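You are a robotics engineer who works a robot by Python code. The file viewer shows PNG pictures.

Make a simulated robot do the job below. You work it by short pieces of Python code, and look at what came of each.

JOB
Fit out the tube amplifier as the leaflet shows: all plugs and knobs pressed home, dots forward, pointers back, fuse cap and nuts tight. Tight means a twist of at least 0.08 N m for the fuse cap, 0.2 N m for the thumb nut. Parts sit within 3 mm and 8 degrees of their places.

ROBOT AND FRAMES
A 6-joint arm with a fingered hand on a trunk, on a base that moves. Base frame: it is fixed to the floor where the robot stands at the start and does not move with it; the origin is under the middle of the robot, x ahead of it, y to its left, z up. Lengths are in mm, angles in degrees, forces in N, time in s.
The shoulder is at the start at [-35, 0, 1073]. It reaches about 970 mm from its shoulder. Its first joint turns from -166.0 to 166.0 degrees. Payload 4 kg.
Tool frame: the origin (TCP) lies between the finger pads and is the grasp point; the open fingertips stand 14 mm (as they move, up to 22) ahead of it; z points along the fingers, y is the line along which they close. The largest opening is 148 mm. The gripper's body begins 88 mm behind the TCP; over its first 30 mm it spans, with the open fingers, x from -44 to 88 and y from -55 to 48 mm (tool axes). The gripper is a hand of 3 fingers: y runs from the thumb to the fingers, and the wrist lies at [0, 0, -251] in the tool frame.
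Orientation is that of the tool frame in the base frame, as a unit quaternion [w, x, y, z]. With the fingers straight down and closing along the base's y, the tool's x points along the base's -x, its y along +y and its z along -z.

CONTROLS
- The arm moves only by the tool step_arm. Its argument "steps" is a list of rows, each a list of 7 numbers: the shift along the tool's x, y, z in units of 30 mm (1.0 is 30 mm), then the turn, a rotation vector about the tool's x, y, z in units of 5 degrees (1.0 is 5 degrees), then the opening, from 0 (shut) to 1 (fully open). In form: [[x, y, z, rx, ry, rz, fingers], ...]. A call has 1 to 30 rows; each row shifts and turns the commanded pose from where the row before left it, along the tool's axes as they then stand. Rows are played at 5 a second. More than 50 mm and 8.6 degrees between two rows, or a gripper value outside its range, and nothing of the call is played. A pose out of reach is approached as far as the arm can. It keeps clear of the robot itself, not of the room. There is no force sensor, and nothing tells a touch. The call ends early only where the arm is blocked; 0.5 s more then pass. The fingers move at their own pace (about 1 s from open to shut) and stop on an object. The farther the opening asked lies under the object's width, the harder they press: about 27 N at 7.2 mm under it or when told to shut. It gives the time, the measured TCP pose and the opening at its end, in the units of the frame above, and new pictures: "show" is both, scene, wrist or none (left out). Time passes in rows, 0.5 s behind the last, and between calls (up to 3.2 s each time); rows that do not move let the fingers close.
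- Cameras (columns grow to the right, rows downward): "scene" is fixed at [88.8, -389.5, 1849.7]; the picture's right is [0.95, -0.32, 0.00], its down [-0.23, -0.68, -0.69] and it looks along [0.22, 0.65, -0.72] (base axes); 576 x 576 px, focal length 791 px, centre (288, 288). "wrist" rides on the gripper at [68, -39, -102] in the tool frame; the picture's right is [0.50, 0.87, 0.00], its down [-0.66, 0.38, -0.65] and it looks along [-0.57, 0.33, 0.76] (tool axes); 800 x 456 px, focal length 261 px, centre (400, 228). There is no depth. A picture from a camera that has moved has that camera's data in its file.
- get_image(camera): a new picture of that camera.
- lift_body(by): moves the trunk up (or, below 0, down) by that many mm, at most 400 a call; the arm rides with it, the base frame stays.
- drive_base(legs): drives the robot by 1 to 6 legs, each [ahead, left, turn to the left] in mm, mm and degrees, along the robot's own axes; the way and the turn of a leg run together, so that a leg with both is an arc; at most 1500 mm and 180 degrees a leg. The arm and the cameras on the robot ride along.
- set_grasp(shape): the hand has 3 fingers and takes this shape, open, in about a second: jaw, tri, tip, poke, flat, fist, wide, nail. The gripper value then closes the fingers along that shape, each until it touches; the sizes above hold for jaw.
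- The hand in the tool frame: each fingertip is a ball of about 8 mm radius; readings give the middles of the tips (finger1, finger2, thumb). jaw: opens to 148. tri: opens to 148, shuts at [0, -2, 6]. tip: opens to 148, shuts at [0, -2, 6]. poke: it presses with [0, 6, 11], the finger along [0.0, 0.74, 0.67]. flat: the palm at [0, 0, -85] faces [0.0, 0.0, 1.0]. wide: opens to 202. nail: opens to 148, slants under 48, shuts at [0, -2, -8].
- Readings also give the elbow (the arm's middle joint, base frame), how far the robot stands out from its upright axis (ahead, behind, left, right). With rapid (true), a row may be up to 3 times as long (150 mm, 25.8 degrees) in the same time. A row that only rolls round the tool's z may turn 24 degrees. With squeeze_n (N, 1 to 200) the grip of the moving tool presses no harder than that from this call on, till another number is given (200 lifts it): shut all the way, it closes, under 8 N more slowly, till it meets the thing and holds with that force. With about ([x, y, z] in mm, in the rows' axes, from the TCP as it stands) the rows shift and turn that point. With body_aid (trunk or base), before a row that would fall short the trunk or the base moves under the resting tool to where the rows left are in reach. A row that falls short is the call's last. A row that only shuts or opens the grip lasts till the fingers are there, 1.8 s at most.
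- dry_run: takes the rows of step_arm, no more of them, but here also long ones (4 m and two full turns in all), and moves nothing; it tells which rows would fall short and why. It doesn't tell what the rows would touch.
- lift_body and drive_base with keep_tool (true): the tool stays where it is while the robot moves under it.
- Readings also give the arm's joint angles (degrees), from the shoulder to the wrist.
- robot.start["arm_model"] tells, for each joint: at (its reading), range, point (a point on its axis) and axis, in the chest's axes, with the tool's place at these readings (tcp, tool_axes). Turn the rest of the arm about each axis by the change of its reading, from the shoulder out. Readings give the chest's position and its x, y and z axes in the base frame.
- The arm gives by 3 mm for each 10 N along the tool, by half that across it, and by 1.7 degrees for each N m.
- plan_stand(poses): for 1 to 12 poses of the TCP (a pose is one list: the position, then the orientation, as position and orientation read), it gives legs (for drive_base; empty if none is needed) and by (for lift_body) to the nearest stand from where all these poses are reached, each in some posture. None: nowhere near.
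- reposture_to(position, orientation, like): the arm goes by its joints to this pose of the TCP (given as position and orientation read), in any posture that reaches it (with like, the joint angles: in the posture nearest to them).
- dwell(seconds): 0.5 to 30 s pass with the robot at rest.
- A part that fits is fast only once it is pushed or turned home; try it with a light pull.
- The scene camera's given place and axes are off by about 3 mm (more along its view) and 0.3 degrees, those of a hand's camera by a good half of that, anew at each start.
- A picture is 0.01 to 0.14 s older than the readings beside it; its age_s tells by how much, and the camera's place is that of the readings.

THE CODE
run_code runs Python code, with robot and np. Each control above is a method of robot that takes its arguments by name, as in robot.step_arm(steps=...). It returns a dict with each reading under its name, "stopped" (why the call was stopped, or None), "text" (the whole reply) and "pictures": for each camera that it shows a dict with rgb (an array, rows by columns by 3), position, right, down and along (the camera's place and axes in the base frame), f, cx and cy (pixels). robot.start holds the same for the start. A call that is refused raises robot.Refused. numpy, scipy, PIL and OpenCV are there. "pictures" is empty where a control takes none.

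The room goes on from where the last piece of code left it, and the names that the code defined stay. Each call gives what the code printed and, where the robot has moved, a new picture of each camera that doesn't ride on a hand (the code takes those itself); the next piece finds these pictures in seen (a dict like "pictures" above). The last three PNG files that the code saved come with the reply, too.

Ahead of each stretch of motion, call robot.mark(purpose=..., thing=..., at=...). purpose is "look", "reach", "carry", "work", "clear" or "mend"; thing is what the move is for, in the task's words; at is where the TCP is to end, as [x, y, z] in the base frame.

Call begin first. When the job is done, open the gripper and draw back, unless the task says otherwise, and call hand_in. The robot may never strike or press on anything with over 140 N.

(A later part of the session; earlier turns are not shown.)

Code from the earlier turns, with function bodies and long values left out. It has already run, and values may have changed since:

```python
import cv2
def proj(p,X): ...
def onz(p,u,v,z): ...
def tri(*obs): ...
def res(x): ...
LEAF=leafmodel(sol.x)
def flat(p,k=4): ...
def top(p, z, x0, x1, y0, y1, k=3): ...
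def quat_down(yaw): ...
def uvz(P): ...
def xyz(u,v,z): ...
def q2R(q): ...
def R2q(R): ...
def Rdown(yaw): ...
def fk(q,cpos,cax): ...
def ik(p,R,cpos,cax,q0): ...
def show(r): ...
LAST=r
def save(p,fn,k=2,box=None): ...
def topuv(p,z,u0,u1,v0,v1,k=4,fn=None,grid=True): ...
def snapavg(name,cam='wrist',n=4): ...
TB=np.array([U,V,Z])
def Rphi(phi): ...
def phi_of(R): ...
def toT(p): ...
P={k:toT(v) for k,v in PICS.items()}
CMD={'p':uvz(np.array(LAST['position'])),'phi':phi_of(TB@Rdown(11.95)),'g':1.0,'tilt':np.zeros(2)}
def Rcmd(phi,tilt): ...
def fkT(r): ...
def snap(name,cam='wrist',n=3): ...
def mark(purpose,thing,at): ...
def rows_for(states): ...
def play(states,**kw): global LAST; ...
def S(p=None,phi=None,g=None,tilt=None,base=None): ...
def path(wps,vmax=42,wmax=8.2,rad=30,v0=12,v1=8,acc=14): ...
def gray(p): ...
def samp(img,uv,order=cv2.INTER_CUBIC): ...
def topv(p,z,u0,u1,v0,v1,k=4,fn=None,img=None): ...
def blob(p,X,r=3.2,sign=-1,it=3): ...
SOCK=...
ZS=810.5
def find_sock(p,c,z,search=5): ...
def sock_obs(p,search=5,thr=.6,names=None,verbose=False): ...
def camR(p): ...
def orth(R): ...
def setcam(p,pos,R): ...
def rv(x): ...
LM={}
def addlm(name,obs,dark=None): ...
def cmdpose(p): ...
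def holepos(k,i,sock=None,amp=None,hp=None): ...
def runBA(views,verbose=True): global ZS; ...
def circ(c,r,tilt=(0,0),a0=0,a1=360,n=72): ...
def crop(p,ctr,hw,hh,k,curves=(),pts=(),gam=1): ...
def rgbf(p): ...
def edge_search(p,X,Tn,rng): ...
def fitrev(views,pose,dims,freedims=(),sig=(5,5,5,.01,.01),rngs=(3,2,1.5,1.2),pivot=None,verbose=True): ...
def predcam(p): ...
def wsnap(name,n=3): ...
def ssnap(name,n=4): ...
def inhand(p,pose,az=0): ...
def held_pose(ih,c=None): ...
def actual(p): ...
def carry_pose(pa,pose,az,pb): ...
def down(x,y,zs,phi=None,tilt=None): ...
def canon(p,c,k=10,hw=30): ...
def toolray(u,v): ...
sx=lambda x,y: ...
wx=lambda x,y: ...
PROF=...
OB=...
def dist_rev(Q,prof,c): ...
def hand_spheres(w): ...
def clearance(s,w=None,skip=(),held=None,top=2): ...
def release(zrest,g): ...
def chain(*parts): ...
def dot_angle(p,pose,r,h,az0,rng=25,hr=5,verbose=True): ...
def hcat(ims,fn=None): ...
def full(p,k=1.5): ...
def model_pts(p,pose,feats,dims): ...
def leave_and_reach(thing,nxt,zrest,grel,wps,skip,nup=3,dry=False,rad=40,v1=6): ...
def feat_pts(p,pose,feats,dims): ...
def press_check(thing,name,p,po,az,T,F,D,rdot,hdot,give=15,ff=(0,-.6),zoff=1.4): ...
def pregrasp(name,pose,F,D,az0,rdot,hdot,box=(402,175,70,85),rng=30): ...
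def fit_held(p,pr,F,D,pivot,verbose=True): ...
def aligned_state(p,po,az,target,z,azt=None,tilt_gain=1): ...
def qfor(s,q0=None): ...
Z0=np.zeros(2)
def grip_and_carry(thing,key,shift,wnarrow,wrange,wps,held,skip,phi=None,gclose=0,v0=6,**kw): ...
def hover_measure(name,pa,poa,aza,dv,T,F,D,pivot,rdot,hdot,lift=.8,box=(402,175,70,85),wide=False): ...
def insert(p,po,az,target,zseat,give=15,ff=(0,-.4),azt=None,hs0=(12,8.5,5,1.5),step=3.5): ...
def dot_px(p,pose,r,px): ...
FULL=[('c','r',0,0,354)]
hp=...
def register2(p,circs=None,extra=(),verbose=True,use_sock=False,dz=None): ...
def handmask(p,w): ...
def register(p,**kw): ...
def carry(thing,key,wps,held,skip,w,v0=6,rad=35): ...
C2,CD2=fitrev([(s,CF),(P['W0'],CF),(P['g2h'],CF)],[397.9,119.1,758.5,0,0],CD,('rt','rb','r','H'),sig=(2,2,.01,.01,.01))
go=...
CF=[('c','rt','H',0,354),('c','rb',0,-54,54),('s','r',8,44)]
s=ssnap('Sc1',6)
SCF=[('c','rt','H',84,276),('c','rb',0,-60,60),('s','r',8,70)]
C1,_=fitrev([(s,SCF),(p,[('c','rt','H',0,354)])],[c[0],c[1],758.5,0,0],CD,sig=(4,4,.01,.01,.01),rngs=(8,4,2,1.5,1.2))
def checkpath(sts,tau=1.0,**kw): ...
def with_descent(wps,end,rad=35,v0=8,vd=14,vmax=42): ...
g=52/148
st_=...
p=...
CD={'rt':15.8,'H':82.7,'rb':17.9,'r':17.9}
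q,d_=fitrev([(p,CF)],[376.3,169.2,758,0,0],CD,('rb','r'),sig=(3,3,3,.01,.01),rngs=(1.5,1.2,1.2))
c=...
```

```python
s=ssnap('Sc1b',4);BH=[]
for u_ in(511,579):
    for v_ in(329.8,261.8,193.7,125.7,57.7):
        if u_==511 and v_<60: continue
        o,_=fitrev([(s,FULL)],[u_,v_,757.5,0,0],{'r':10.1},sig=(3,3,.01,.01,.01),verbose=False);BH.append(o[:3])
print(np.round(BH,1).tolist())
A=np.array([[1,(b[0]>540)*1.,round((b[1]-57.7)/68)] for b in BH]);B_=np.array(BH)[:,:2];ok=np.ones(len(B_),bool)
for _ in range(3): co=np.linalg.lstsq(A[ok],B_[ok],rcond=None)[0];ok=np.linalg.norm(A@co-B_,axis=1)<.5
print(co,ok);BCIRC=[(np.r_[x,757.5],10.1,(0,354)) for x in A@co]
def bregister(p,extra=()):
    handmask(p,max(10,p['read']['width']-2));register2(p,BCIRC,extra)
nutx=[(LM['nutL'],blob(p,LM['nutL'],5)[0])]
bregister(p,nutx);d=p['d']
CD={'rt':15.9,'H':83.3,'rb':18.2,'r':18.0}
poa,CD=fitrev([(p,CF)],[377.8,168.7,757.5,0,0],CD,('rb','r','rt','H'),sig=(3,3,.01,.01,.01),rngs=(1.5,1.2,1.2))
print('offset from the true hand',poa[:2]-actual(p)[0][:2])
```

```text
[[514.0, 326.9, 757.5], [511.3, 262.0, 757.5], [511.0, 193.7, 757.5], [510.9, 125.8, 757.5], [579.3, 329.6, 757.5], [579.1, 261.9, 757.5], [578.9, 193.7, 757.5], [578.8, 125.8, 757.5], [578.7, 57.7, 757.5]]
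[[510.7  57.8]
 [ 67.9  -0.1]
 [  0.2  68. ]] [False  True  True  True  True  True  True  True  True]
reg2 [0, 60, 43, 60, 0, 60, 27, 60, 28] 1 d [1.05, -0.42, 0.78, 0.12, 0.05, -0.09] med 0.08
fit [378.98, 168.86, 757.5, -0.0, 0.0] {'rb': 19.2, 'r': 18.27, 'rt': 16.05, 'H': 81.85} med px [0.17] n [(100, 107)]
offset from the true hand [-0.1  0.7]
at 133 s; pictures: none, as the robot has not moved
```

```python
poa,CD=fitrev([(p,CF),(P['Sc1'],[('s','r',8,70),('c','rs','H',84,276)])],[378.1,168.7,757.5,0,0],{'rt':15.9,'H':83,'rb':18.4,'r':18.1,'rs':16.3},('rb','r','rt','H','rs'),sig=(.5,.5,.01,.01,.01),rngs=(1.5,1.2,1.2))
dv=poa[:2]-actual(p)[0][:2];print(dv)
T=SOCK['yL'];hzc=835.8-757.5-1;ZC=795.4
r=grip_and_carry('first shield can','can1',dv,44,(30,42),lambda:[S([*CMD['p'][:2],930],185),S([385,400,990],215),S([392,600,990],243),S([*T,985],243),S([*T,882+hzc],243)],(hzc,18.4),[])
if r:
    p,po,_=hover_measure('c1h','c1a',poa,0,dv,T,CF,CD,72,None,None,wide=True)
```

```text
fit [378.49, 168.84, 757.5, -0.0, -0.0] {'rb': 18.78, 'r': 18.14, 'rt': 15.96, 'H': 82.47, 'rs': 16.04} med px [0.18, 0.18] n [(98, 107), (49, 61)]
[-0.6  0.7]
t 134.8 cmd [377.4 169.3 835. ] 180.0 read-cmd [ 2.3 -1.   1.2] rot [0.04, 0.11, -0.06] w 38.0 q [29.2, 21.1, 0.0, 124.1, 10.6, 26.8, -99.0] chestz 1078.5
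[[19.9, 11.9, 4.1], [-18.6, 10.5, 3.8], [-0.2, -23.9, 4.8]]
rows 18 clear [('y2', (8.9, [409.0, 691.0, 959.0])), ('can2', (15.7, [377.0, 169.0, 838.0])), ('b2', (31.0, [409.0, 691.0, 959.0]))]
t 138.8 cmd [409.3 691.  959.3] 243.0 read-cmd [ 1.9 -1.   0.9] rot [-0.11, -0.02, 0.13] w 37.9 q [-42.9, 20.0, 0.0, 99.7, -8.5, 53.6, -76.2] chestz 1078.5
reg2 [27, 10, 0, 7] 0 d [1.04, -1.13, 0.17, -0.16, -0.13, -0.02] med 0.16
prior [410.67, 689.59, 881.99, -0.17, -0.26] 63.1 target [409.3 691. ]
fit [410.39, 689.66, 882.27, 1.27, 0.44] {} med px [0.17] n [(97, 107)]
axis at grip, tool frame [0.44, -1.8, 5.22] tips mean [ 0.5 -0.7  3.8]
crop origin 332 90 k 4
at 139 s; pictures: scene, v35.png
```

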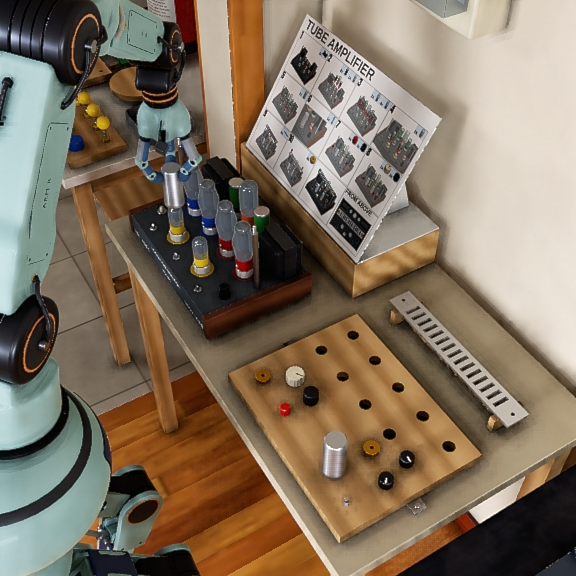

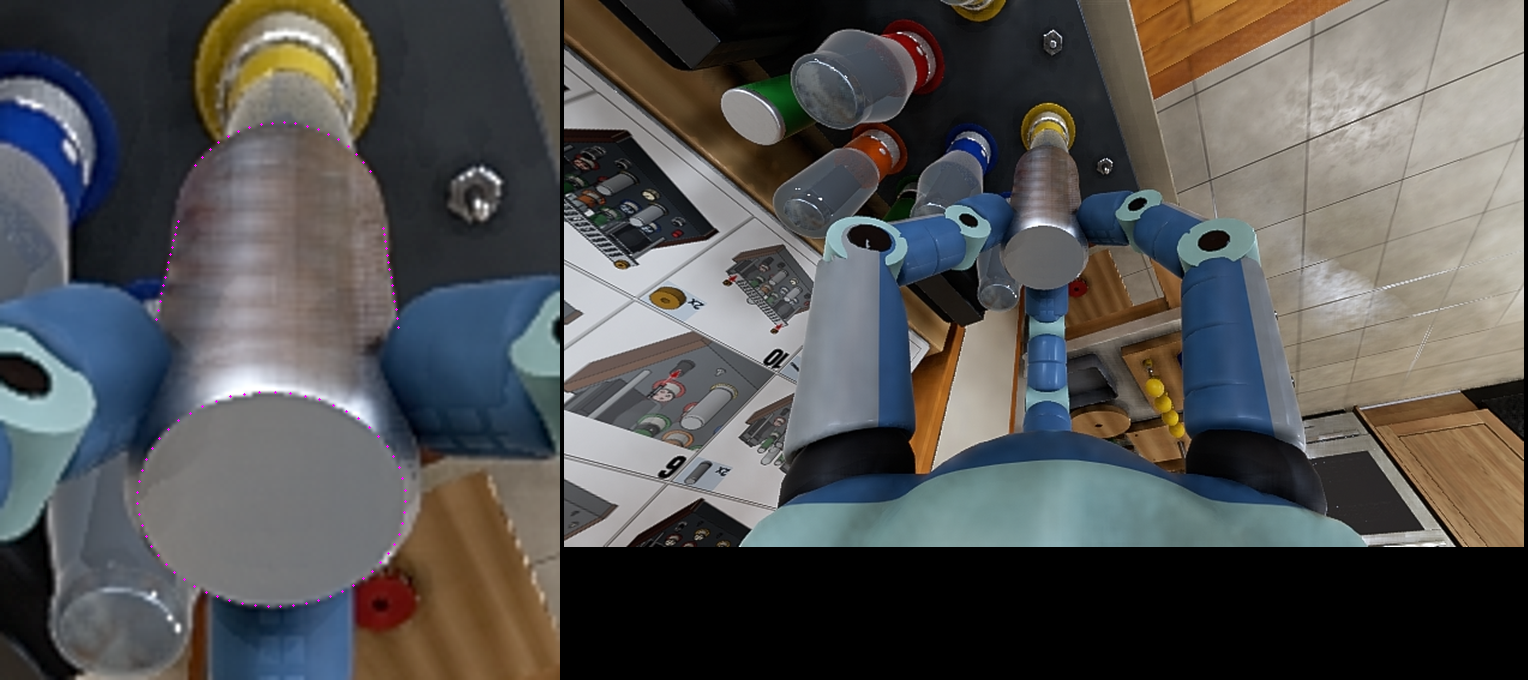

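```python
s=ssnap('Sc1h',4)
fitrev([(p,CF),(s,[('s','r',6,50),('c','r',0,-60,60)])],po,CD,sig=(2,2,1,2,2),rngs=(1.5,1.2,1.2))
a=aligned_state(p,po,None,T,819)
st_=[S(a['p']+[0,0,h],base=a) for h in(61,58,50,39,27,15,6,0)];checkpath(st_,w=36,skip=['y2'])
mark('work','first shield can',a['p']-[0,0,23.6]);play(st_)
pa=p;p=wsnap('c1c');register(p);pr,_=carry_pose(pa,po,0,p);print(np.round(pr,2),T)
po,_=fitrev([(p,CF)],pr,CD,sig=(1,1,.7,1,1),rngs=(2,1.5,1.2))
s=ssnap('Sc1c',4)
hcat([crop(p,(402,150),50,55,7,model_pts(p,po,CF,CD)+[circ([*T,ZS],16),circ([*T,795.4],22)],gam=.8),crop(s,proj(s,[*T,825]),20,24,16,[circ(po[:3],18.4,a0=160,a1=340)],gam=.8)])
```

```text
fit [410.41, 689.63, 882.31, 1.27, 0.42] {} med px [0.18, 0.29] n [(96, 107), (47, 49)]
rows 8 clear [('b2', (19.9, [408.0, 694.0, 896.0])), ('b1', (20.7, [408.0, 694.0, 896.0]))]
t 140.7 cmd [407.6 694.  896. ] 243.0 read-cmd [ 0.7 -1.5  1.6] rot [0.09, -0.12, 0.13] w 37.9 q [-43.0, 25.7, 0.0, 102.4, -11.1, 45.6, -73.3] chestz 1078.5
reg2 [27, 10, 0, 20] 0 d [1.16, -0.67, 1.0, -0.01, -0.09, 0.0] med 0.16
[409.4 691.6 819.8   0.1   0. ] [409.3 691. ]
fit [409.49, 691.5, 819.93, 0.1, -0.07] {} med px [0.18] n [(93, 107)]
crop origin 352 95 k 7
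crop origin 156 201 k 16
at 141 s; pictures: scene, v36.png
```

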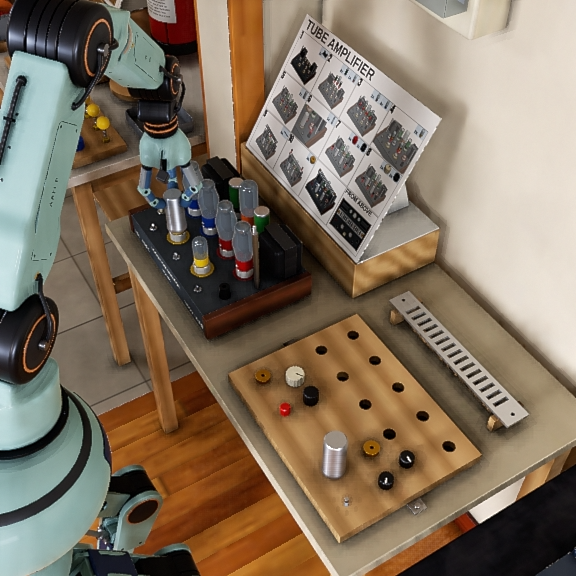

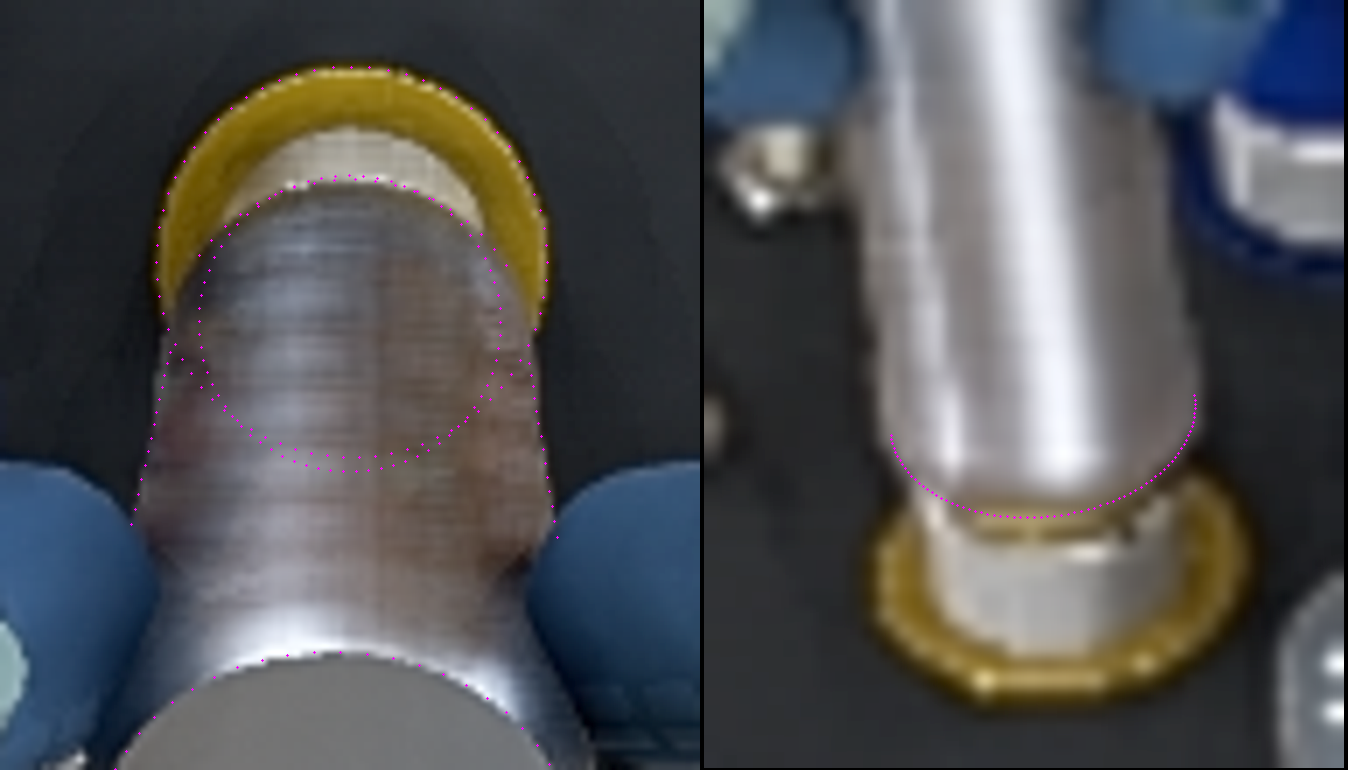

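```python
def press_can(thing,name,p,po,T,give=13):
    st_,zs=insert(p,po,None,T,ZC,give=give,ff=(0,-.3),hs0=(18,15.5,13,9.5,6,2))
    mark('work',thing,[*T,zs]);play(st_)
    p=wsnap(name);register(p);zact=CMD['p'][2]+p['d'][2]
    print('hand z',round(zact,1),'rigid seat at',round(zs+P[name[:-1]+'c']['d'][2],1))
    q,_=fitrev([(p,CF)],[*T,ZC+max(0,zact-zs-P[name[:-1]+'c']['d'][2]+1),0,0],CD,sig=(.25,.25,5,1,1))
    s=ssnap('S'+name,4)
    hcat([canon(p,[*T,ZC],8,28),crop(s,proj(s,[*T,ZC+10]),18,17,13,[circ([*T,ZC],18.4,a0=160,a1=340,n=30)],gam=.8)]);return p,zact
p,zact=press_can('first shield can','c1d',p,po,T)
```

```text
corr [-0.11, -0.42] 0.0 [-1.37, -0.38] seat cmd z 871.4
t 143.5 cmd [407.5 693.2 858.4] 243.0 read-cmd [ 1.6 -0.7 12.1] rot [-0.01, -0.34, 0.08] w 39.1 q [-42.7, 28.6, 0.0, 102.8, -12.0, 42.5, -72.4] chestz 1077.5
reg2 [27, 10, 0, 29] 0 d [1.37, -0.68, 11.88, 0.25, -0.19, 0.13] med 0.08
hand z 870.3 rigid seat at 872.4
fit [409.17, 690.91, 795.38, 0.21, 0.2] {} med px [0.17] n [(89, 107)]
crop origin 159 215 k 13
at 143 s; pictures: scene, v37.png
```

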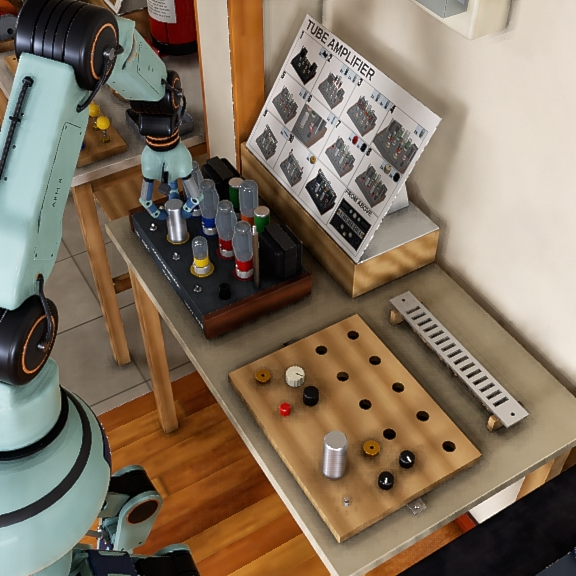

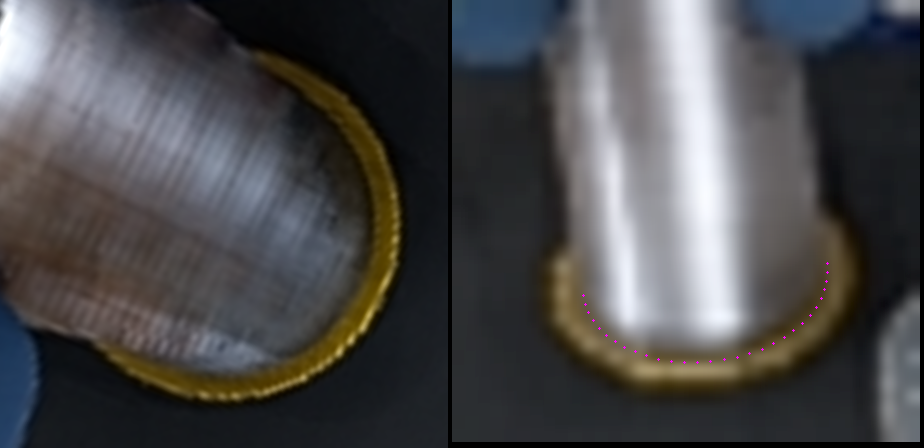

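```python
OB['can1']=('can',*SOCK['yL'],ZC);OB.pop('y2',None)
def leave_and_reach(thing,nxt,zrest,grel,wps,end,skip,dry=False,rad=35,vd=14,minc=2.5):
    rel=release(zrest,grel);go=chain(lambda:rel,lambda:with_descent(wps(),end(),rad=rad,vd=vd))
    c=checkpath(go,skip=skip)
    if dry or c<minc: print('not played');return None
    k=len(rel)
    mark('clear',thing,go[k-1]['p']);play(go[:k])
    mark('reach',nxt,go[-1]['p']);play(go[k:]);return go
g=52/148;x,y=CMD['p'][:2];C2=np.array([397.3,119.8,757.5,0,0])
go=leave_and_reach('first shield can','second shield can',871.5,47/148,lambda:[S([x+1,y-1,915]),S([x-3,y-2,965],240,tilt=Z0),S([392,480,965],215,g,Z0),S([396,200,925],190,g,Z0),S([*C2[:2],905],185,g,Z0),S([*C2[:2],868],185,g,Z0)],lambda:S([*C2[:2],835],185,g,Z0),['can1'])
if go:
    p=wsnap('c2a');bregister(p);poa,_=fitrev([(p,CF)],[398.2,119.3,757.5,0,0],CD,sig=(3,3,.01,.01,.01));dv=poa[:2]-actual(p)[0][:2];print(dv)
    hcat([crop(p,(402,180),65,75,4,model_pts(p,poa,CF,CD),gam=.8)])
```

```text
rows 25 clear [('can2', (7.0, [397.0, 120.0, 842.0])), ('b1', (14.4, [407.0, 693.0, 872.0])), ('b2', (15.4, [407.0, 693.0, 872.0]))]
t 144.9 cmd [407.5 693.2 871.5] 243.0 read-cmd [ 1.8 -1.7  0.6] rot [-0.19, -0.02, 0.08] w 46.3 q [-42.7, 28.3, 0.0, 102.8, -11.7, 43.1, -72.7] chestz 1077.7
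t 149.5 cmd [397.3 119.8 835. ] 185.0 read-cmd [ 1.1 -0.6  1. ] rot [0.15, 0.07, 0.15] w 51.6 q [33.6, 25.4, 0.0, 115.9, 10.6, 31.2, -108.1] chestz 1077.7
reg2 [0, 0, 60, 0, 0, 16, 60, 0, 60] 0 d [0.28, 0.07, 0.25, 0.1, -0.01, 0.07] med 0.16
fit [398.07, 119.77, 757.5, -0.0, -0.0] {} med px [0.18] n [(102, 107)]
[ 0.5 -0.1]
crop origin 337 105 k 4
at 150 s; pictures: scene, v38.png
```

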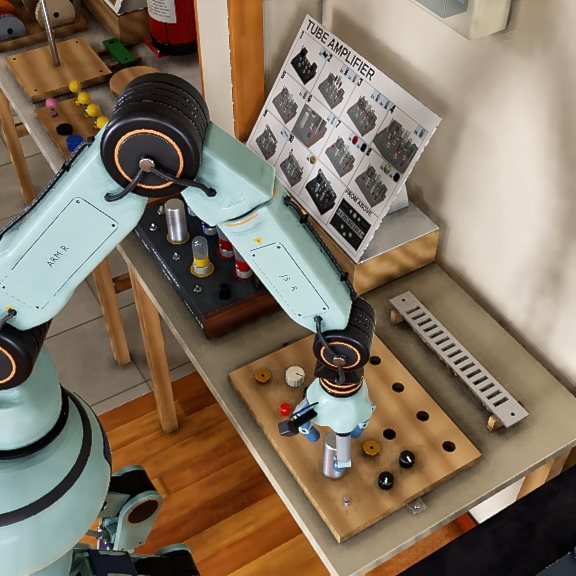

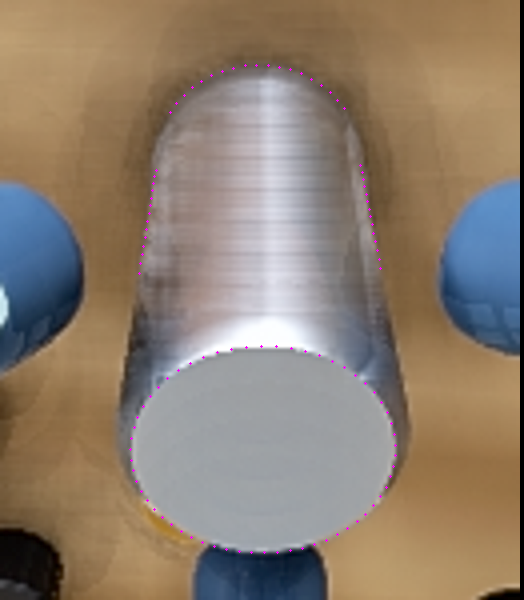

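```python
T=SOCK['yR'];hzc=835.3-757.5-1
r=grip_and_carry('second shield can','can2',dv,44,(30,44),lambda:[S([*CMD['p'][:2],915],180),S([390,380,985],145),S([394,520,985],120),S([*T,982],116),S([*T,882+hzc],116)],(hzc,18.4),[])
if r:
    p,po,_=hover_measure('c2h','c2a',poa,0,dv,T,CF,CD,72,None,None,wide=True)
```

```text
t 150.9 cmd [397.8 119.7 835. ] 185.0 read-cmd [ 0.6 -0.5  1.1] rot [0.0, 0.0, 0.15] w 38.5 q [33.6, 25.3, 0.0, 115.9, 10.6, 31.0, -108.1] chestz 1077.7
[[18.1, 10.7, 3.9], [-19.0, 10.5, 3.6], [-0.2, -23.2, 3.2]]
rows 16 clear [('y1', (8.9, [409.0, 587.0, 959.0])), ('r1', (31.2, [409.0, 587.0, 959.0])), ('nutR', (36.0, [398.0, 120.0, 836.0]))]
t 154.6 cmd [408.9 587.  958.8] 116.0 read-cmd [ 2.3 -0.4 -0.4] rot [0.14, -0.18, 0.03] w 38.5 q [-32.3, 11.3, 0.0, 112.4, -6.8, 48.2, 39.9] chestz 1077.7
reg2 [9, 27, 0, 0] 0 d [1.8, 0.1, 0.36, 0.02, -0.23, -0.03] med 0.08
prior [410.91, 587.12, 882.22, -0.01, -0.13] 290.9 target [408.9 587. ]
fit [410.24, 587.38, 882.63, 0.69, -1.12] {} med px [0.17] n [(95, 107)]
axis at grip, tool frame [-0.75, -1.87, 4.55] tips mean [-0.1 -0.8  3.3]
crop origin 332 90 k 4
at 155 s; pictures: scene, v39.png
```

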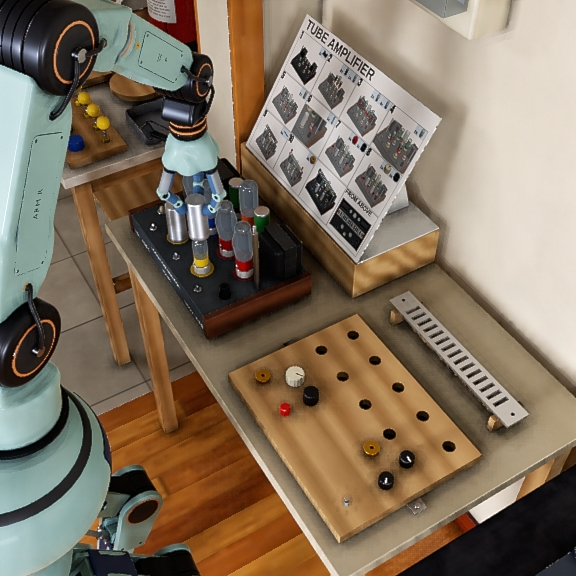

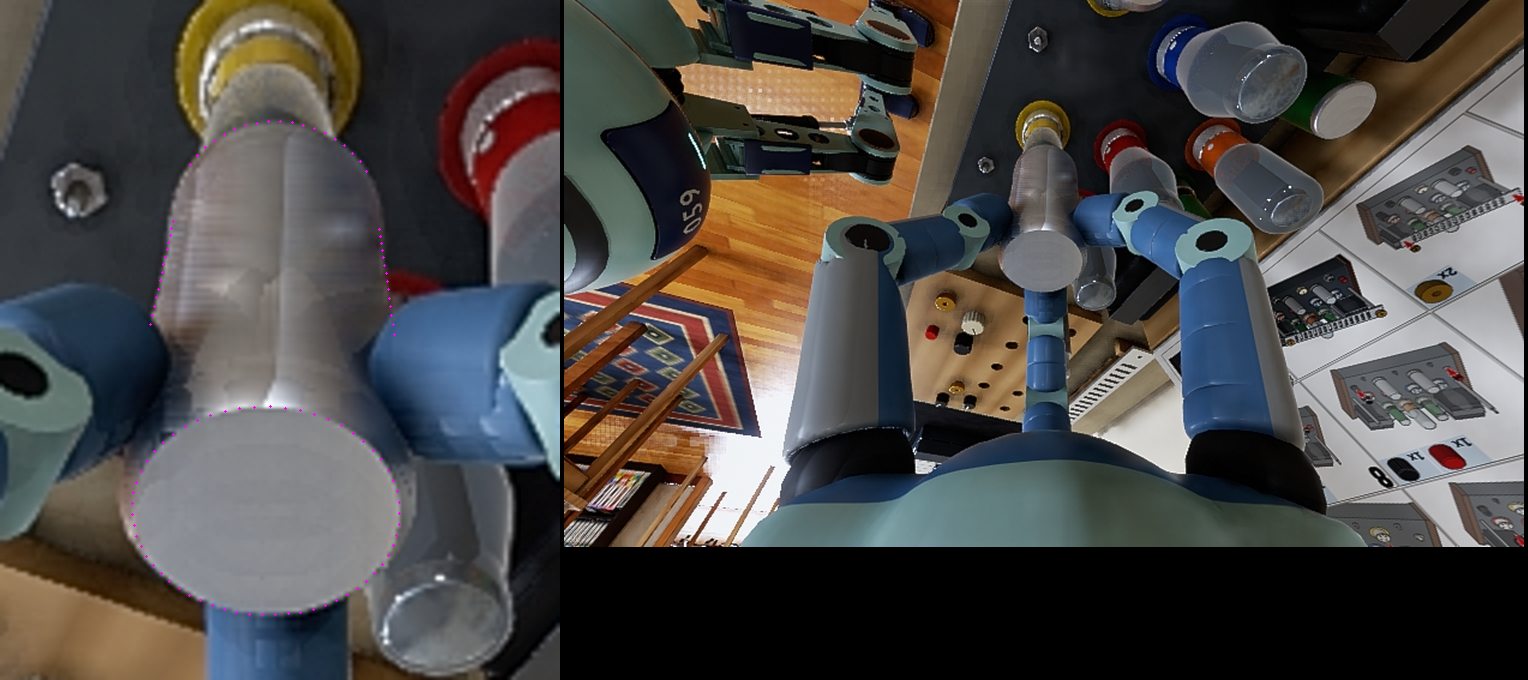

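```python
a=aligned_state(p,po,None,T,819)
st_=[S(a['p']+[0,0,h],base=a) for h in(61,58,50,39,27,15,6,0)];checkpath(st_,w=36,skip=['y1'])
mark('work','second shield can',a['p']-[0,0,23.6]);play(st_)
pa=p;p=wsnap('c2c');register(p);pr,_=carry_pose(pa,po,0,p);print(np.round(pr,2),T)
po,_=fitrev([(p,CF)],pr,CD,sig=(1,1,.7,1,1),rngs=(2,1.5,1.2))
if np.linalg.norm(po[:2]-T)<1.3: p,zact=press_can('second shield can','c2d',p,po,T,give=14)
```

```text
rows 8 clear [('r1', (19.1, [409.0, 588.0, 895.0])), ('r2', (19.3, [409.0, 588.0, 895.0]))]
t 156.5 cmd [409.1 587.6 895.2] 116.0 read-cmd [ 1.4  0.5 -1.2] rot [-0.04, 0.05, -0.13] w 38.7 q [-31.7, 18.4, 0.0, 114.3, -7.9, 40.7, 40.9] chestz 1077.7
reg2 [9, 27, 52, 0] 0 d [0.83, 0.02, -0.13, -0.02, -0.07, -0.08] med 0.18
[407.7 586.9 818.5  -0.    0.2] [408.9 587. ]
fit [407.81, 586.71, 818.7, -0.21, 0.08] {} med px [0.13] n [(95, 107)]
corr [1.02, 0.05] 0.0 [-0.49, 1.04] seat cmd z 871.9
t 159.1 cmd [410.1 587.3 857.9] 116.0 read-cmd [ 1.1  0.5 12. ] rot [-0.13, -0.22, -0.13] w 40.2 q [-31.3, 21.4, 0.0, 114.7, -8.5, 36.9, 41.3] chestz 1077.9
reg2 [9, 27, 60, 0] 0 d [1.15, 1.07, 12.05, -0.34, -0.31, -0.18] med 0.08
hand z 869.9 rigid seat at 871.8
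fit [408.81, 587.13, 795.75, -0.32, -0.03] {} med px [0.16] n [(92, 107)]
crop origin 183 247 k 13
at 159 s; pictures: scene, v40.png
```

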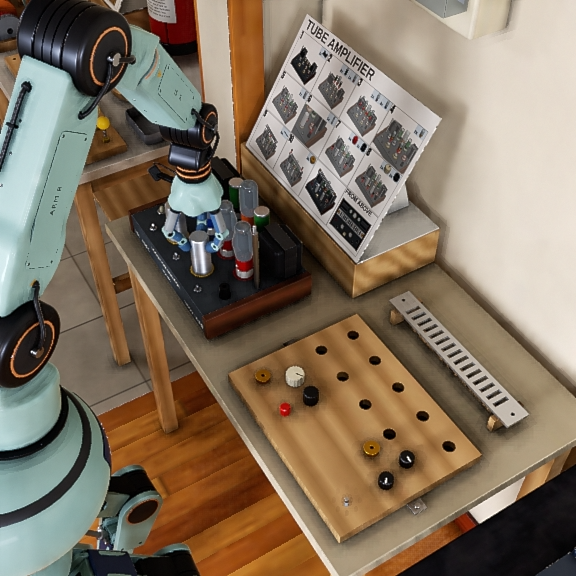

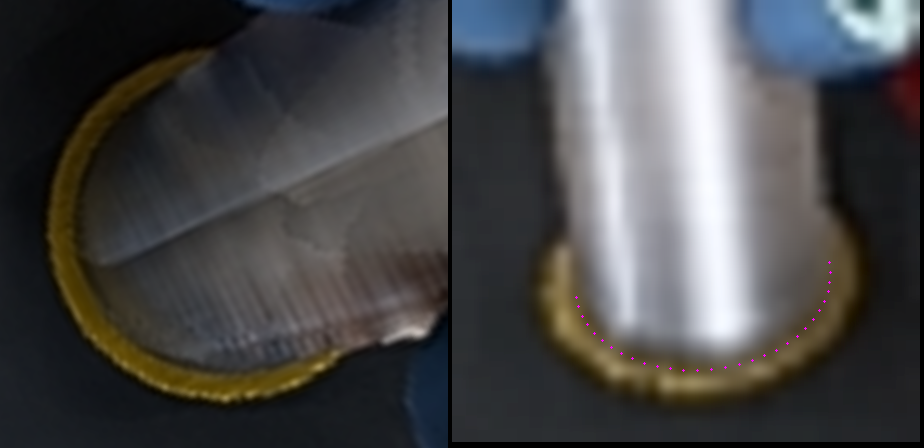

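```python
OB['can2']=('can',*SOCK['yR'],ZC);OB.pop('y1',None)
BRl,ll,upl,Wd,Ht=LEAF;BRl,ll,upl=TB@BRl,TB@ll,TB@upl
def panel(p,col,row,k=6):
    x0=8+col*100;y0=28+row*88;xs=x0+np.arange(0,104,1/k);ys=y0+np.arange(0,94,1/k);X,Y=np.meshgrid(xs,ys)
    Q=BRl+ll*(Wd-X[...,None])+upl*(Ht-Y[...,None]);return samp(p['rgb'],proj(p,Q))
hcat([panel(P['g1c'],1,1),panel(P['g2c'],2,1),panel(P['c2h'],2,1)])
hcat([panel(P['y2c'],3,2),panel(P['r2c'],3,2),panel(P['orc'],2,2)])
p=P['c1a'];hcat([crop(p,proj(p,[380.1,58,768]),20,20,12,gam=.8),crop(P['c2a'],proj(P['c2a'],[380.1,58,768]),20,20,12,gam=.8),crop(P['g2h'],proj(P['g2h'],[380.1,58,768]),15,15,16,gam=.8)])
```

```text
crop origin 223 135 k 12
crop origin 287 99 k 12
crop origin 208 118 k 16
at 159 s; pictures: v41.png, v42.png, v43.png
```

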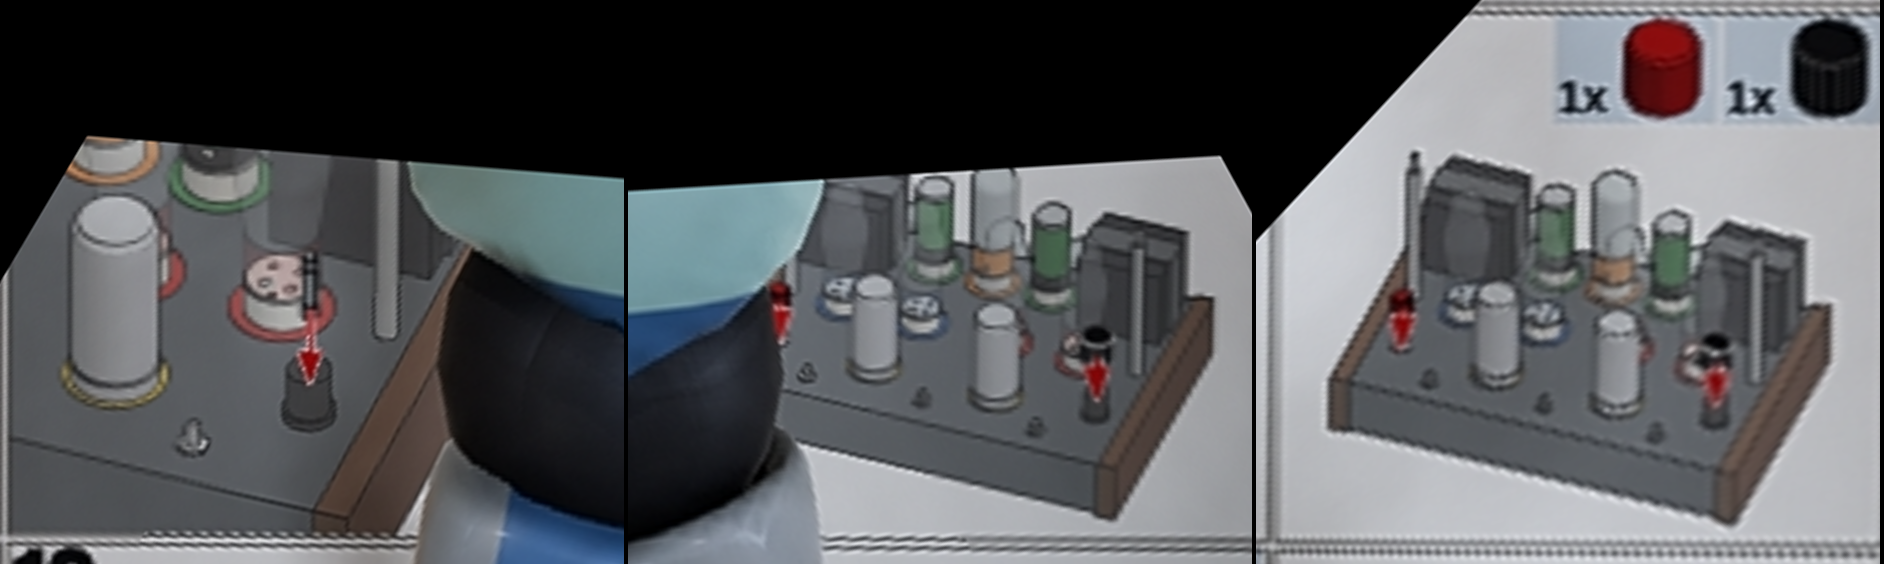

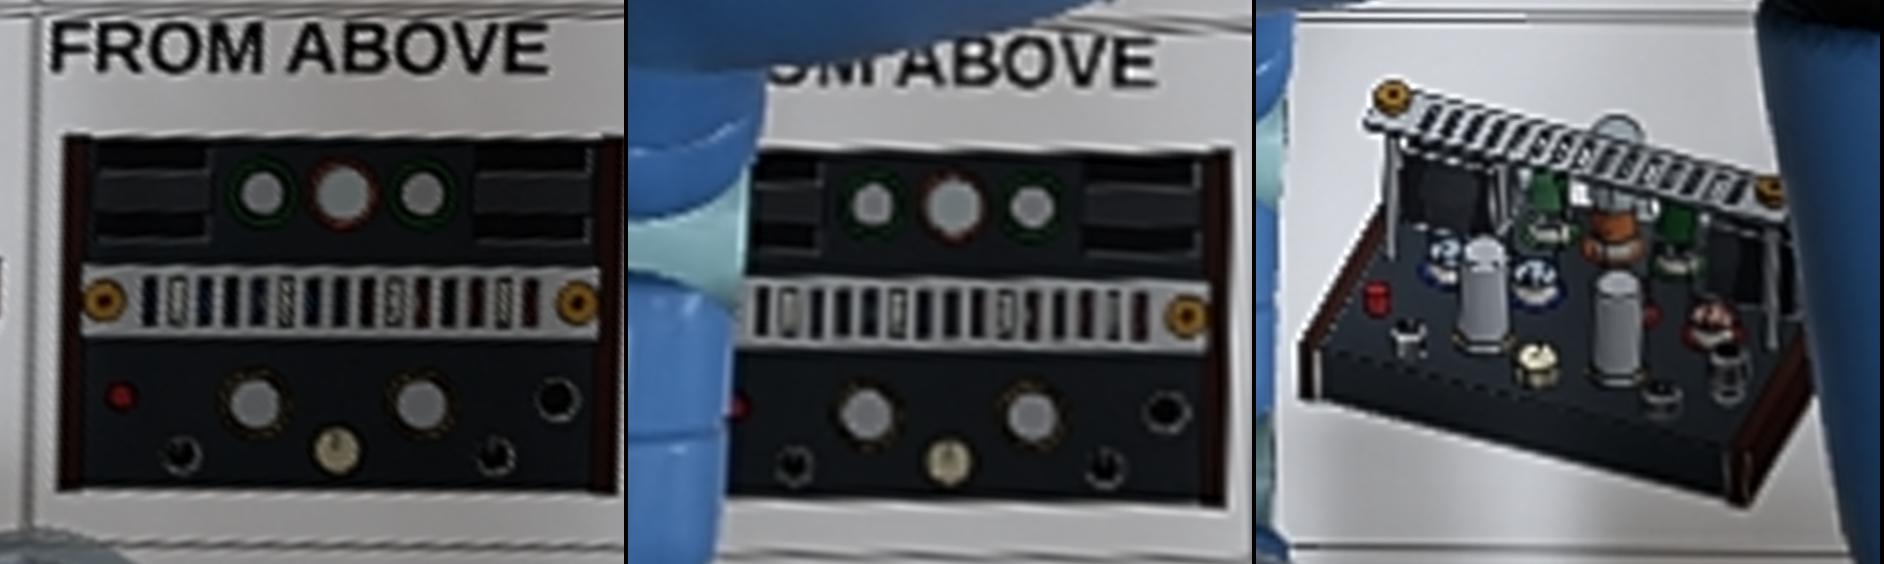

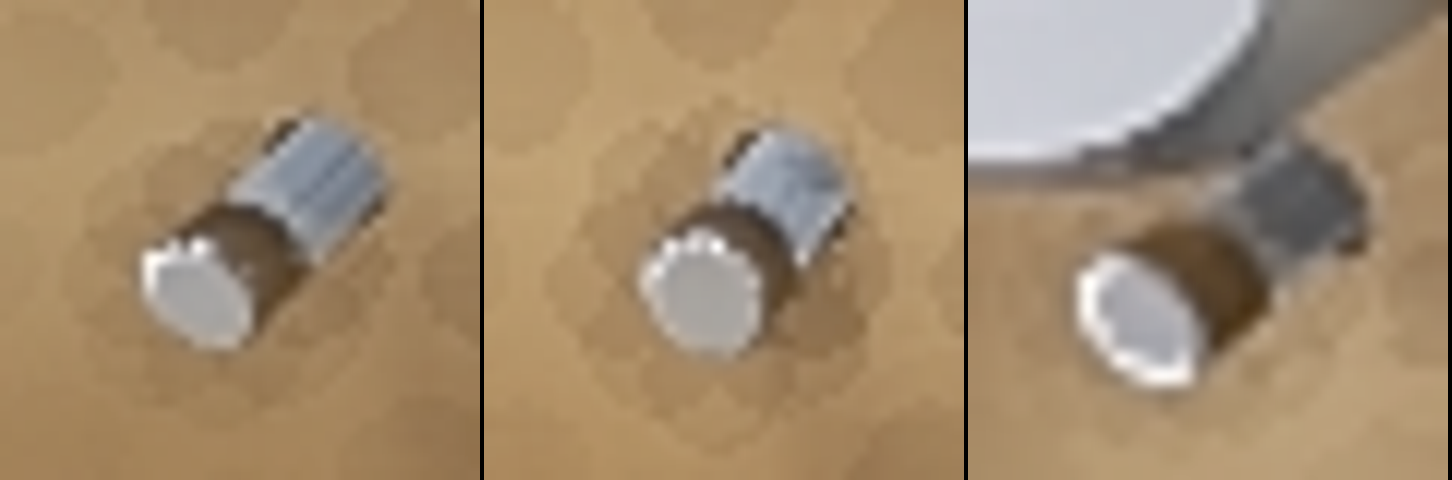

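```python
FU,FD=fitrev([(P[n],[('c','rt','H',60,300),('s','rc',13,17)]) for n in('c1a','c2a','g2h')],[380.1,58,757.5,0,0],{'rt':3,'H':18.4,'rc':3.2},('rt','H','rc'),sig=(2,2,.01,.01,.01),rngs=(2,1.5,1.2))
HOLD=hp[:3].copy();OB['holder']=('holder',HOLD[0],HOLD[1],794);PROF['holder']=[(11,0),(9.3,3),(9.3,25.7)];PROF['fuse']=[(3.2,0),(3.2,18.5)];OB['fuse']=('fuse',*FU[:2],757.5)
print([(ph,clearance(S([*HOLD[:2],836],ph,16/148,Z0),top=1,skip=['holder'])[0]) for ph in range(110,180,8)])
print(clearance(S([*FU[:2],777.5],140,22/148,Z0),top=3),qfor(S([*FU[:2],777.5],140,22/148,Z0)))
```

```text
fit [380.56, 58.13, 757.5, -0.0, -0.0] {'rt': 2.87, 'H': 17.19, 'rc': 2.87} med px [0.21, 0.36, 0.4] n [(63, 69), (67, 69), (62, 69)]
[(110, (-2.3, 'r2')), (118, (3.1, 'r2')), (126, (9.1, 'r2')), (134, (8.7, 'postR')), (142, (8.7, 'postR')), (150, (5.3, 'postR')), (158, (0.6, 'postR')), (166, (-1.8, 'postR')), (174, (-1.0, 'postR'))]
[(3.5, 'board'), (7.8, 'fuse'), (27.1, 'kB')] (array([ 40.1,  35.6,   0. , 110.6,  13.7,  27. , -72.6]), np.float64(0.0))
at 159 s; pictures: none, as the robot has not moved
```

```python
g=22/148;x,y=CMD['p'][:2];F0=np.array([380.0,58.3])
go=leave_and_reach('second shield can','fuse',871,47/148,lambda:[S([x-1,y,915]),S([x-6,y-2,960],117,tilt=Z0),S([392,470,955],122,.25,Z0),S([383,140,870],136,g,Z0),S([*F0,845],136,g,Z0),S([*F0,805],136,g,Z0)],lambda:S([*F0,777],136,g,Z0),['can2'],vd=12)
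if go:
    p=wsnap('fa');bregister(p)
    FF=[('c','rt','H',60,300),('s','rc',12,16.5),('s','rg',2,9)]
    poa,FD=fitrev([(p,FF),(P['c1a'],FF),(P['c2a'],FF)],[*FU[:2],757.5,0,0],{'rt':3,'H':17.8,'rc':3.1,'rg':2.8},('rt','H','rc','rg'),sig=(2,2,.01,.01,.01),rngs=(3,2,1.5,1.2));dv=poa[:2]-actual(p)[0][:2];print(dv,p['tips'])
    hcat([crop(p,(402,190),50,45,8,model_pts(p,poa,FF,FD),[actual(p)[0]-[0,0,6]],gam=.8)])
```

```text
rows 24 clear [('board', (3.0, [380.0, 58.0, 777.0])), ('fuse', (7.1, [380.0, 59.0, 783.0])), ('r2', (10.8, [410.0, 587.0, 871.0]))]
t 160.6 cmd [410.1 587.3 871. ] 116.0 read-cmd [ 1.7 -0.1  1.1] rot [-0.18, 0.04, -0.13] w 43.9 q [-31.3, 21.1, 0.0, 114.8, -8.4, 37.3, 41.2] chestz 1078.4
t 165.2 cmd [380.   58.3 777. ] 136.0 read-cmd [0.6 0.2 0.8] rot [0.0, 0.0, 0.1] w 23.0 q [40.2, 35.6, 0.0, 110.5, 13.8, 27.1, -69.0] chestz 1078.4
reg2 [0, 0, 48, 52, 0, 0, 50, 60, 0] 0 d [1.6, 0.58, 0.76, -0.08, -0.02, -0.17] med 0.28
fit [380.04, 58.85, 757.5, 0.0, -0.0] {'rt': 2.88, 'H': 18.21, 'rc': 2.37, 'rg': 2.69} med px [0.52, 0.18, 0.16] n [(57, 97), (84, 97), (90, 97)]
[-1.6 -0. ] [[ 15.9  10.1   5.9]
 [-15.6   9.    6.9]
 [ -0.3 -19.    6.1]]
crop origin 352 145 k 8
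at 165 s; pictures: scene, v44.png
```

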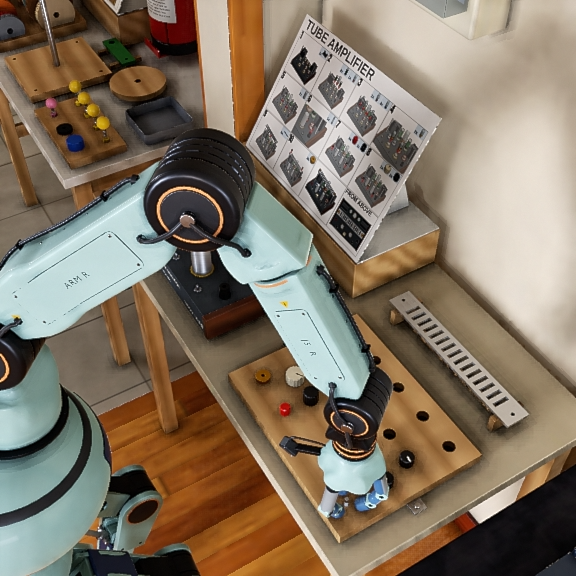

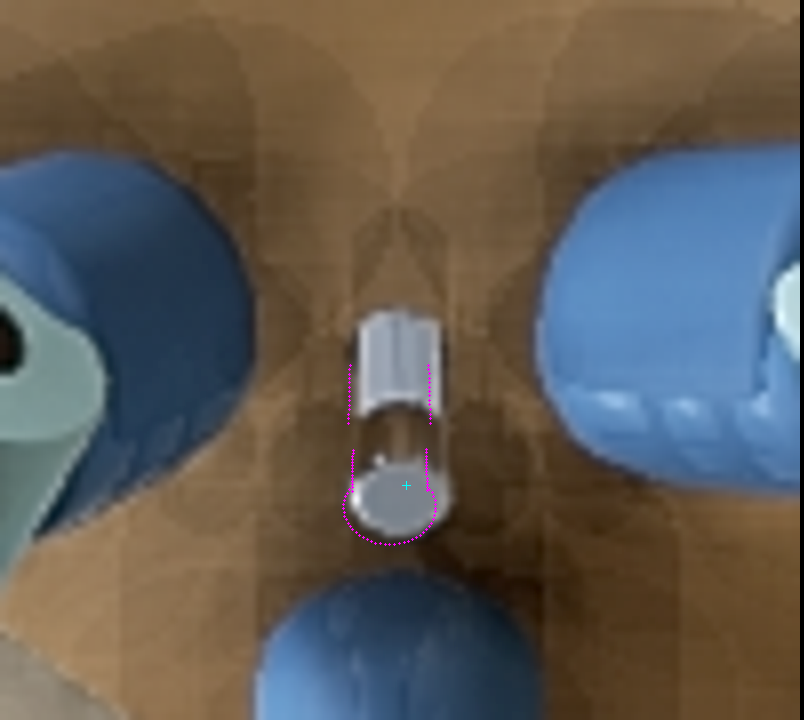

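```python
ft,e=tri((P['c1a'],223+196/12,135+295/12),(P['c2a'],287+(703-484)/12,99+296/12),(P['g2h'],208+(1141-968)/16,118+320/16),(P['W0'],*wx(98,98)));print(ft,e)
p=P['fa'];fpx=np.array([352+401/8,145+497/8])
bregister(p,[(ft,fpx)]);t,R=actual(p);print('fuse top in tool',R.T@(ft-t),'offset',ft[:2]-t[:2],t, 'read',p['tcp'],'fk',fkT(LAST)[0])
im=full(p,2)
for c,r,_ in BCIRC:
    for x in proj(p,circ(c,r,n=24))*2: cv2.circle(im,(int(x[0]),int(x[1])),1,(255,0,255),-1)
for X in(LM['nutR'],):
    x=proj(p,X)*2;cv2.drawMarker(im,(int(x[0]),int(x[1])),(0,255,255),cv2.MARKER_CROSS,9,1)
hcat([im[:730,300:1600]])
```

```text
[380.1  58.2 775.6] [0.5, 0.5, 0.7, 0.3]
reg2 [0, 0, 48, 48, 0, 0, 48, 55, 0] 1 d [1.59, -0.92, 1.05, -0.02, 0.01, 0.13] med 0.21
fuse top in tool [ 1.2 -1.2  2.5] offset [-1.5  0.8] [381.6  57.4 778.1] read [380.6  58.5 777.8] fk [382.5  57.9 778.1]
at 165 s; pictures: v45.png
```

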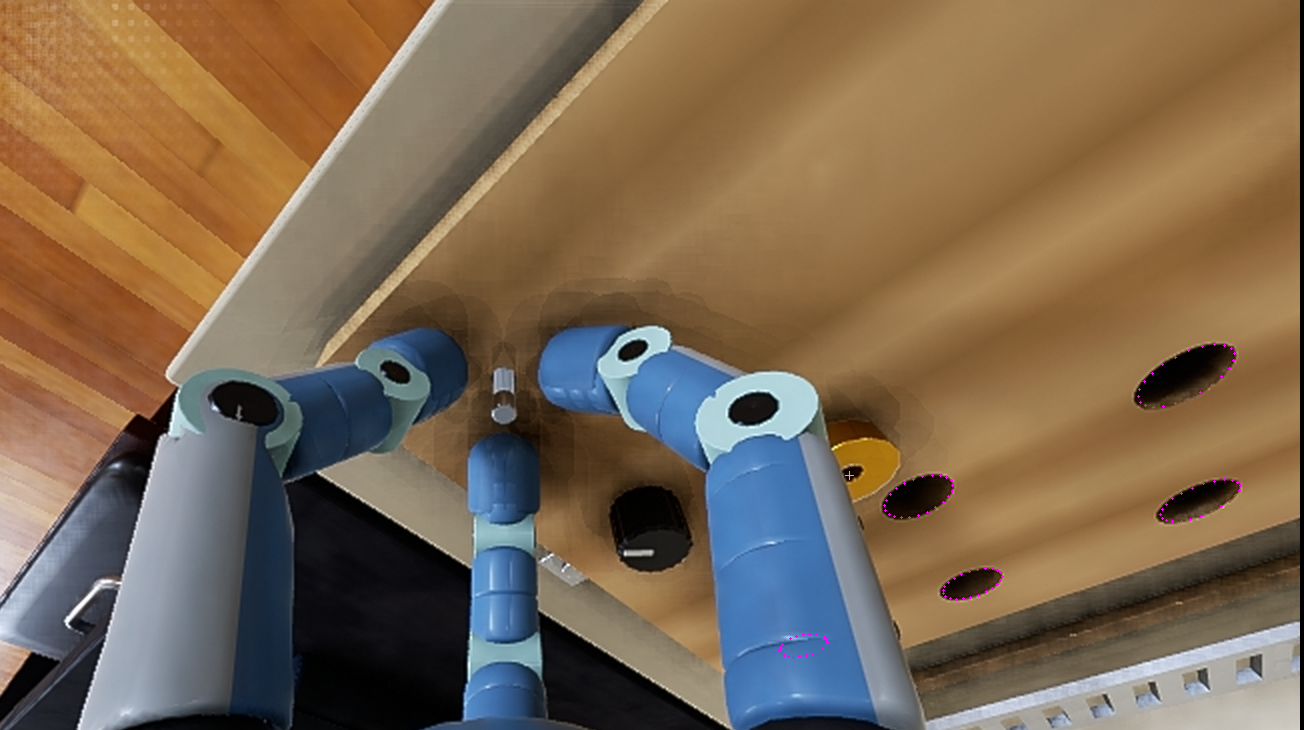

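```python
a=S(CMD['p']+[-1.2,1.0,-1.0],g=12/148)
r=play([a,a,S(g=0,base=a)],squeeze_n=7);print(r['fingertips'])
p=wsnap('fb');hcat([crop(p,(402,190),45,45,8,gam=.8)])
```

```text
t 166.7 cmd [378.8  59.3 776. ] 136.0 read-cmd [ 0.9 -1.7  0.3] rot [0.0, 0.0, 0.1] w 6.1 q [40.3, 35.6, 0.0, 111.0, 14.0, 26.7, -69.2] chestz 1078.4
[[8.7, 4.1, 5.4], [-9.0, 4.9, 4.7], [0.9, -7.2, 5.1]]
crop origin 357 145 k 8
at 167 s; pictures: scene, v46.png
```

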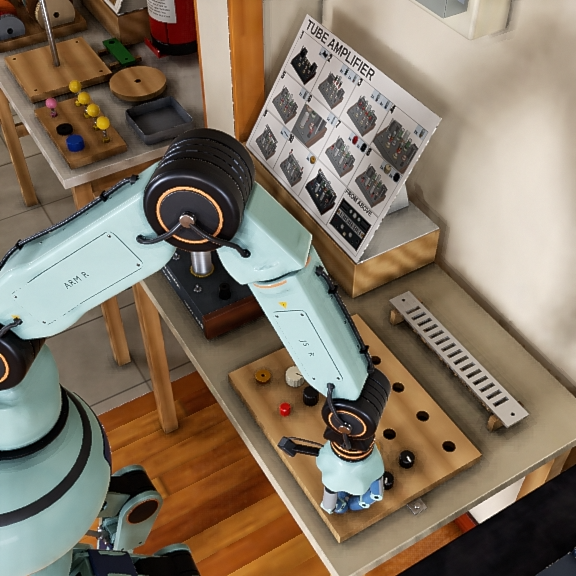

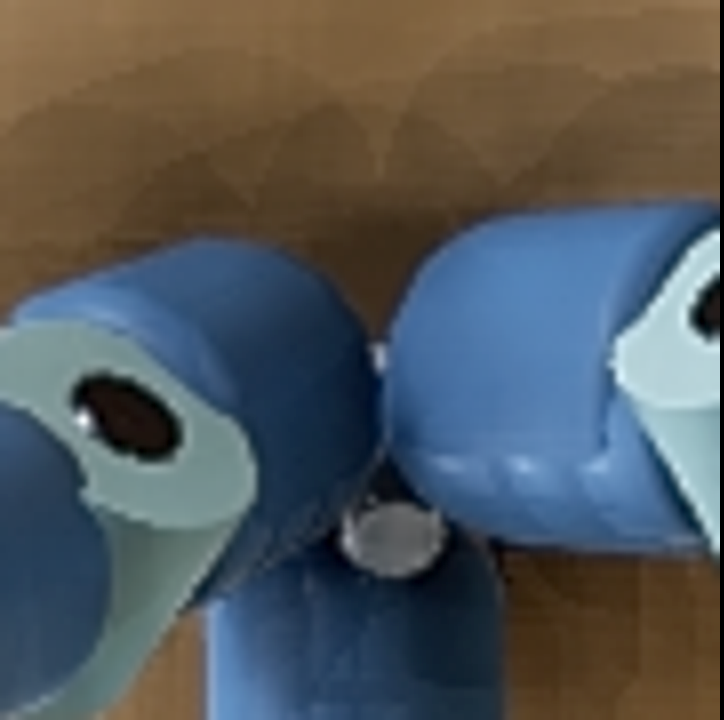

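```python
x,y=CMD['p'][:2];OB.pop('fuse')
st_=chain(lambda:[S([x,y,776+h]) for h in(5,12,20,29)],lambda:with_descent([S([x,y,850]),S([385,380,910]),S([400,490,910]),S([*HOLD[:2],895])],S([*HOLD[:2],860]),v0=12,vd=14))
if checkpath(st_,w=6,held=(33,3.2),skip=['board'])>3:
    mark('carry','fuse',st_[-1]['p']);play(st_)
    p=wsnap('fc');register(p);print(p['tips']);s=ssnap('Sfc',6)
    hcat([crop(p,(402,180),45,50,8,[circ(HOLD,3.48,n=24)],gam=.7),crop(s,proj(s,HOLD+[0,0,20]),20,25,16,gam=.7)])
```

```text
rows 21 clear [('holder', (7.3, [413.0, 503.0, 860.0])), ('postR', (13.8, [413.0, 503.0, 860.0])), ('r2', (23.8, [413.0, 503.0, 878.0]))]
t 171.3 cmd [412.8 503.1 860. ] 136.0 read-cmd [ 0.8 -3.1  1. ] rot [0.0, 0.0, 0.1] w 5.1 q [-20.4, 17.8, 0.0, 122.5, -6.7, 30.8, 9.1] chestz 1078.4
reg2 [0, 19, 60, 0] 0 d [1.2, -0.42, 0.74, -0.02, -0.01, 0.08] med 0.17
[[ 9.5  4.   4.4]
 [-8.3  4.   3.3]
 [ 0.  -6.4  4.7]]
crop origin 357 130 k 8
crop origin 203 253 k 16
at 171 s; pictures: scene, v47.png
```

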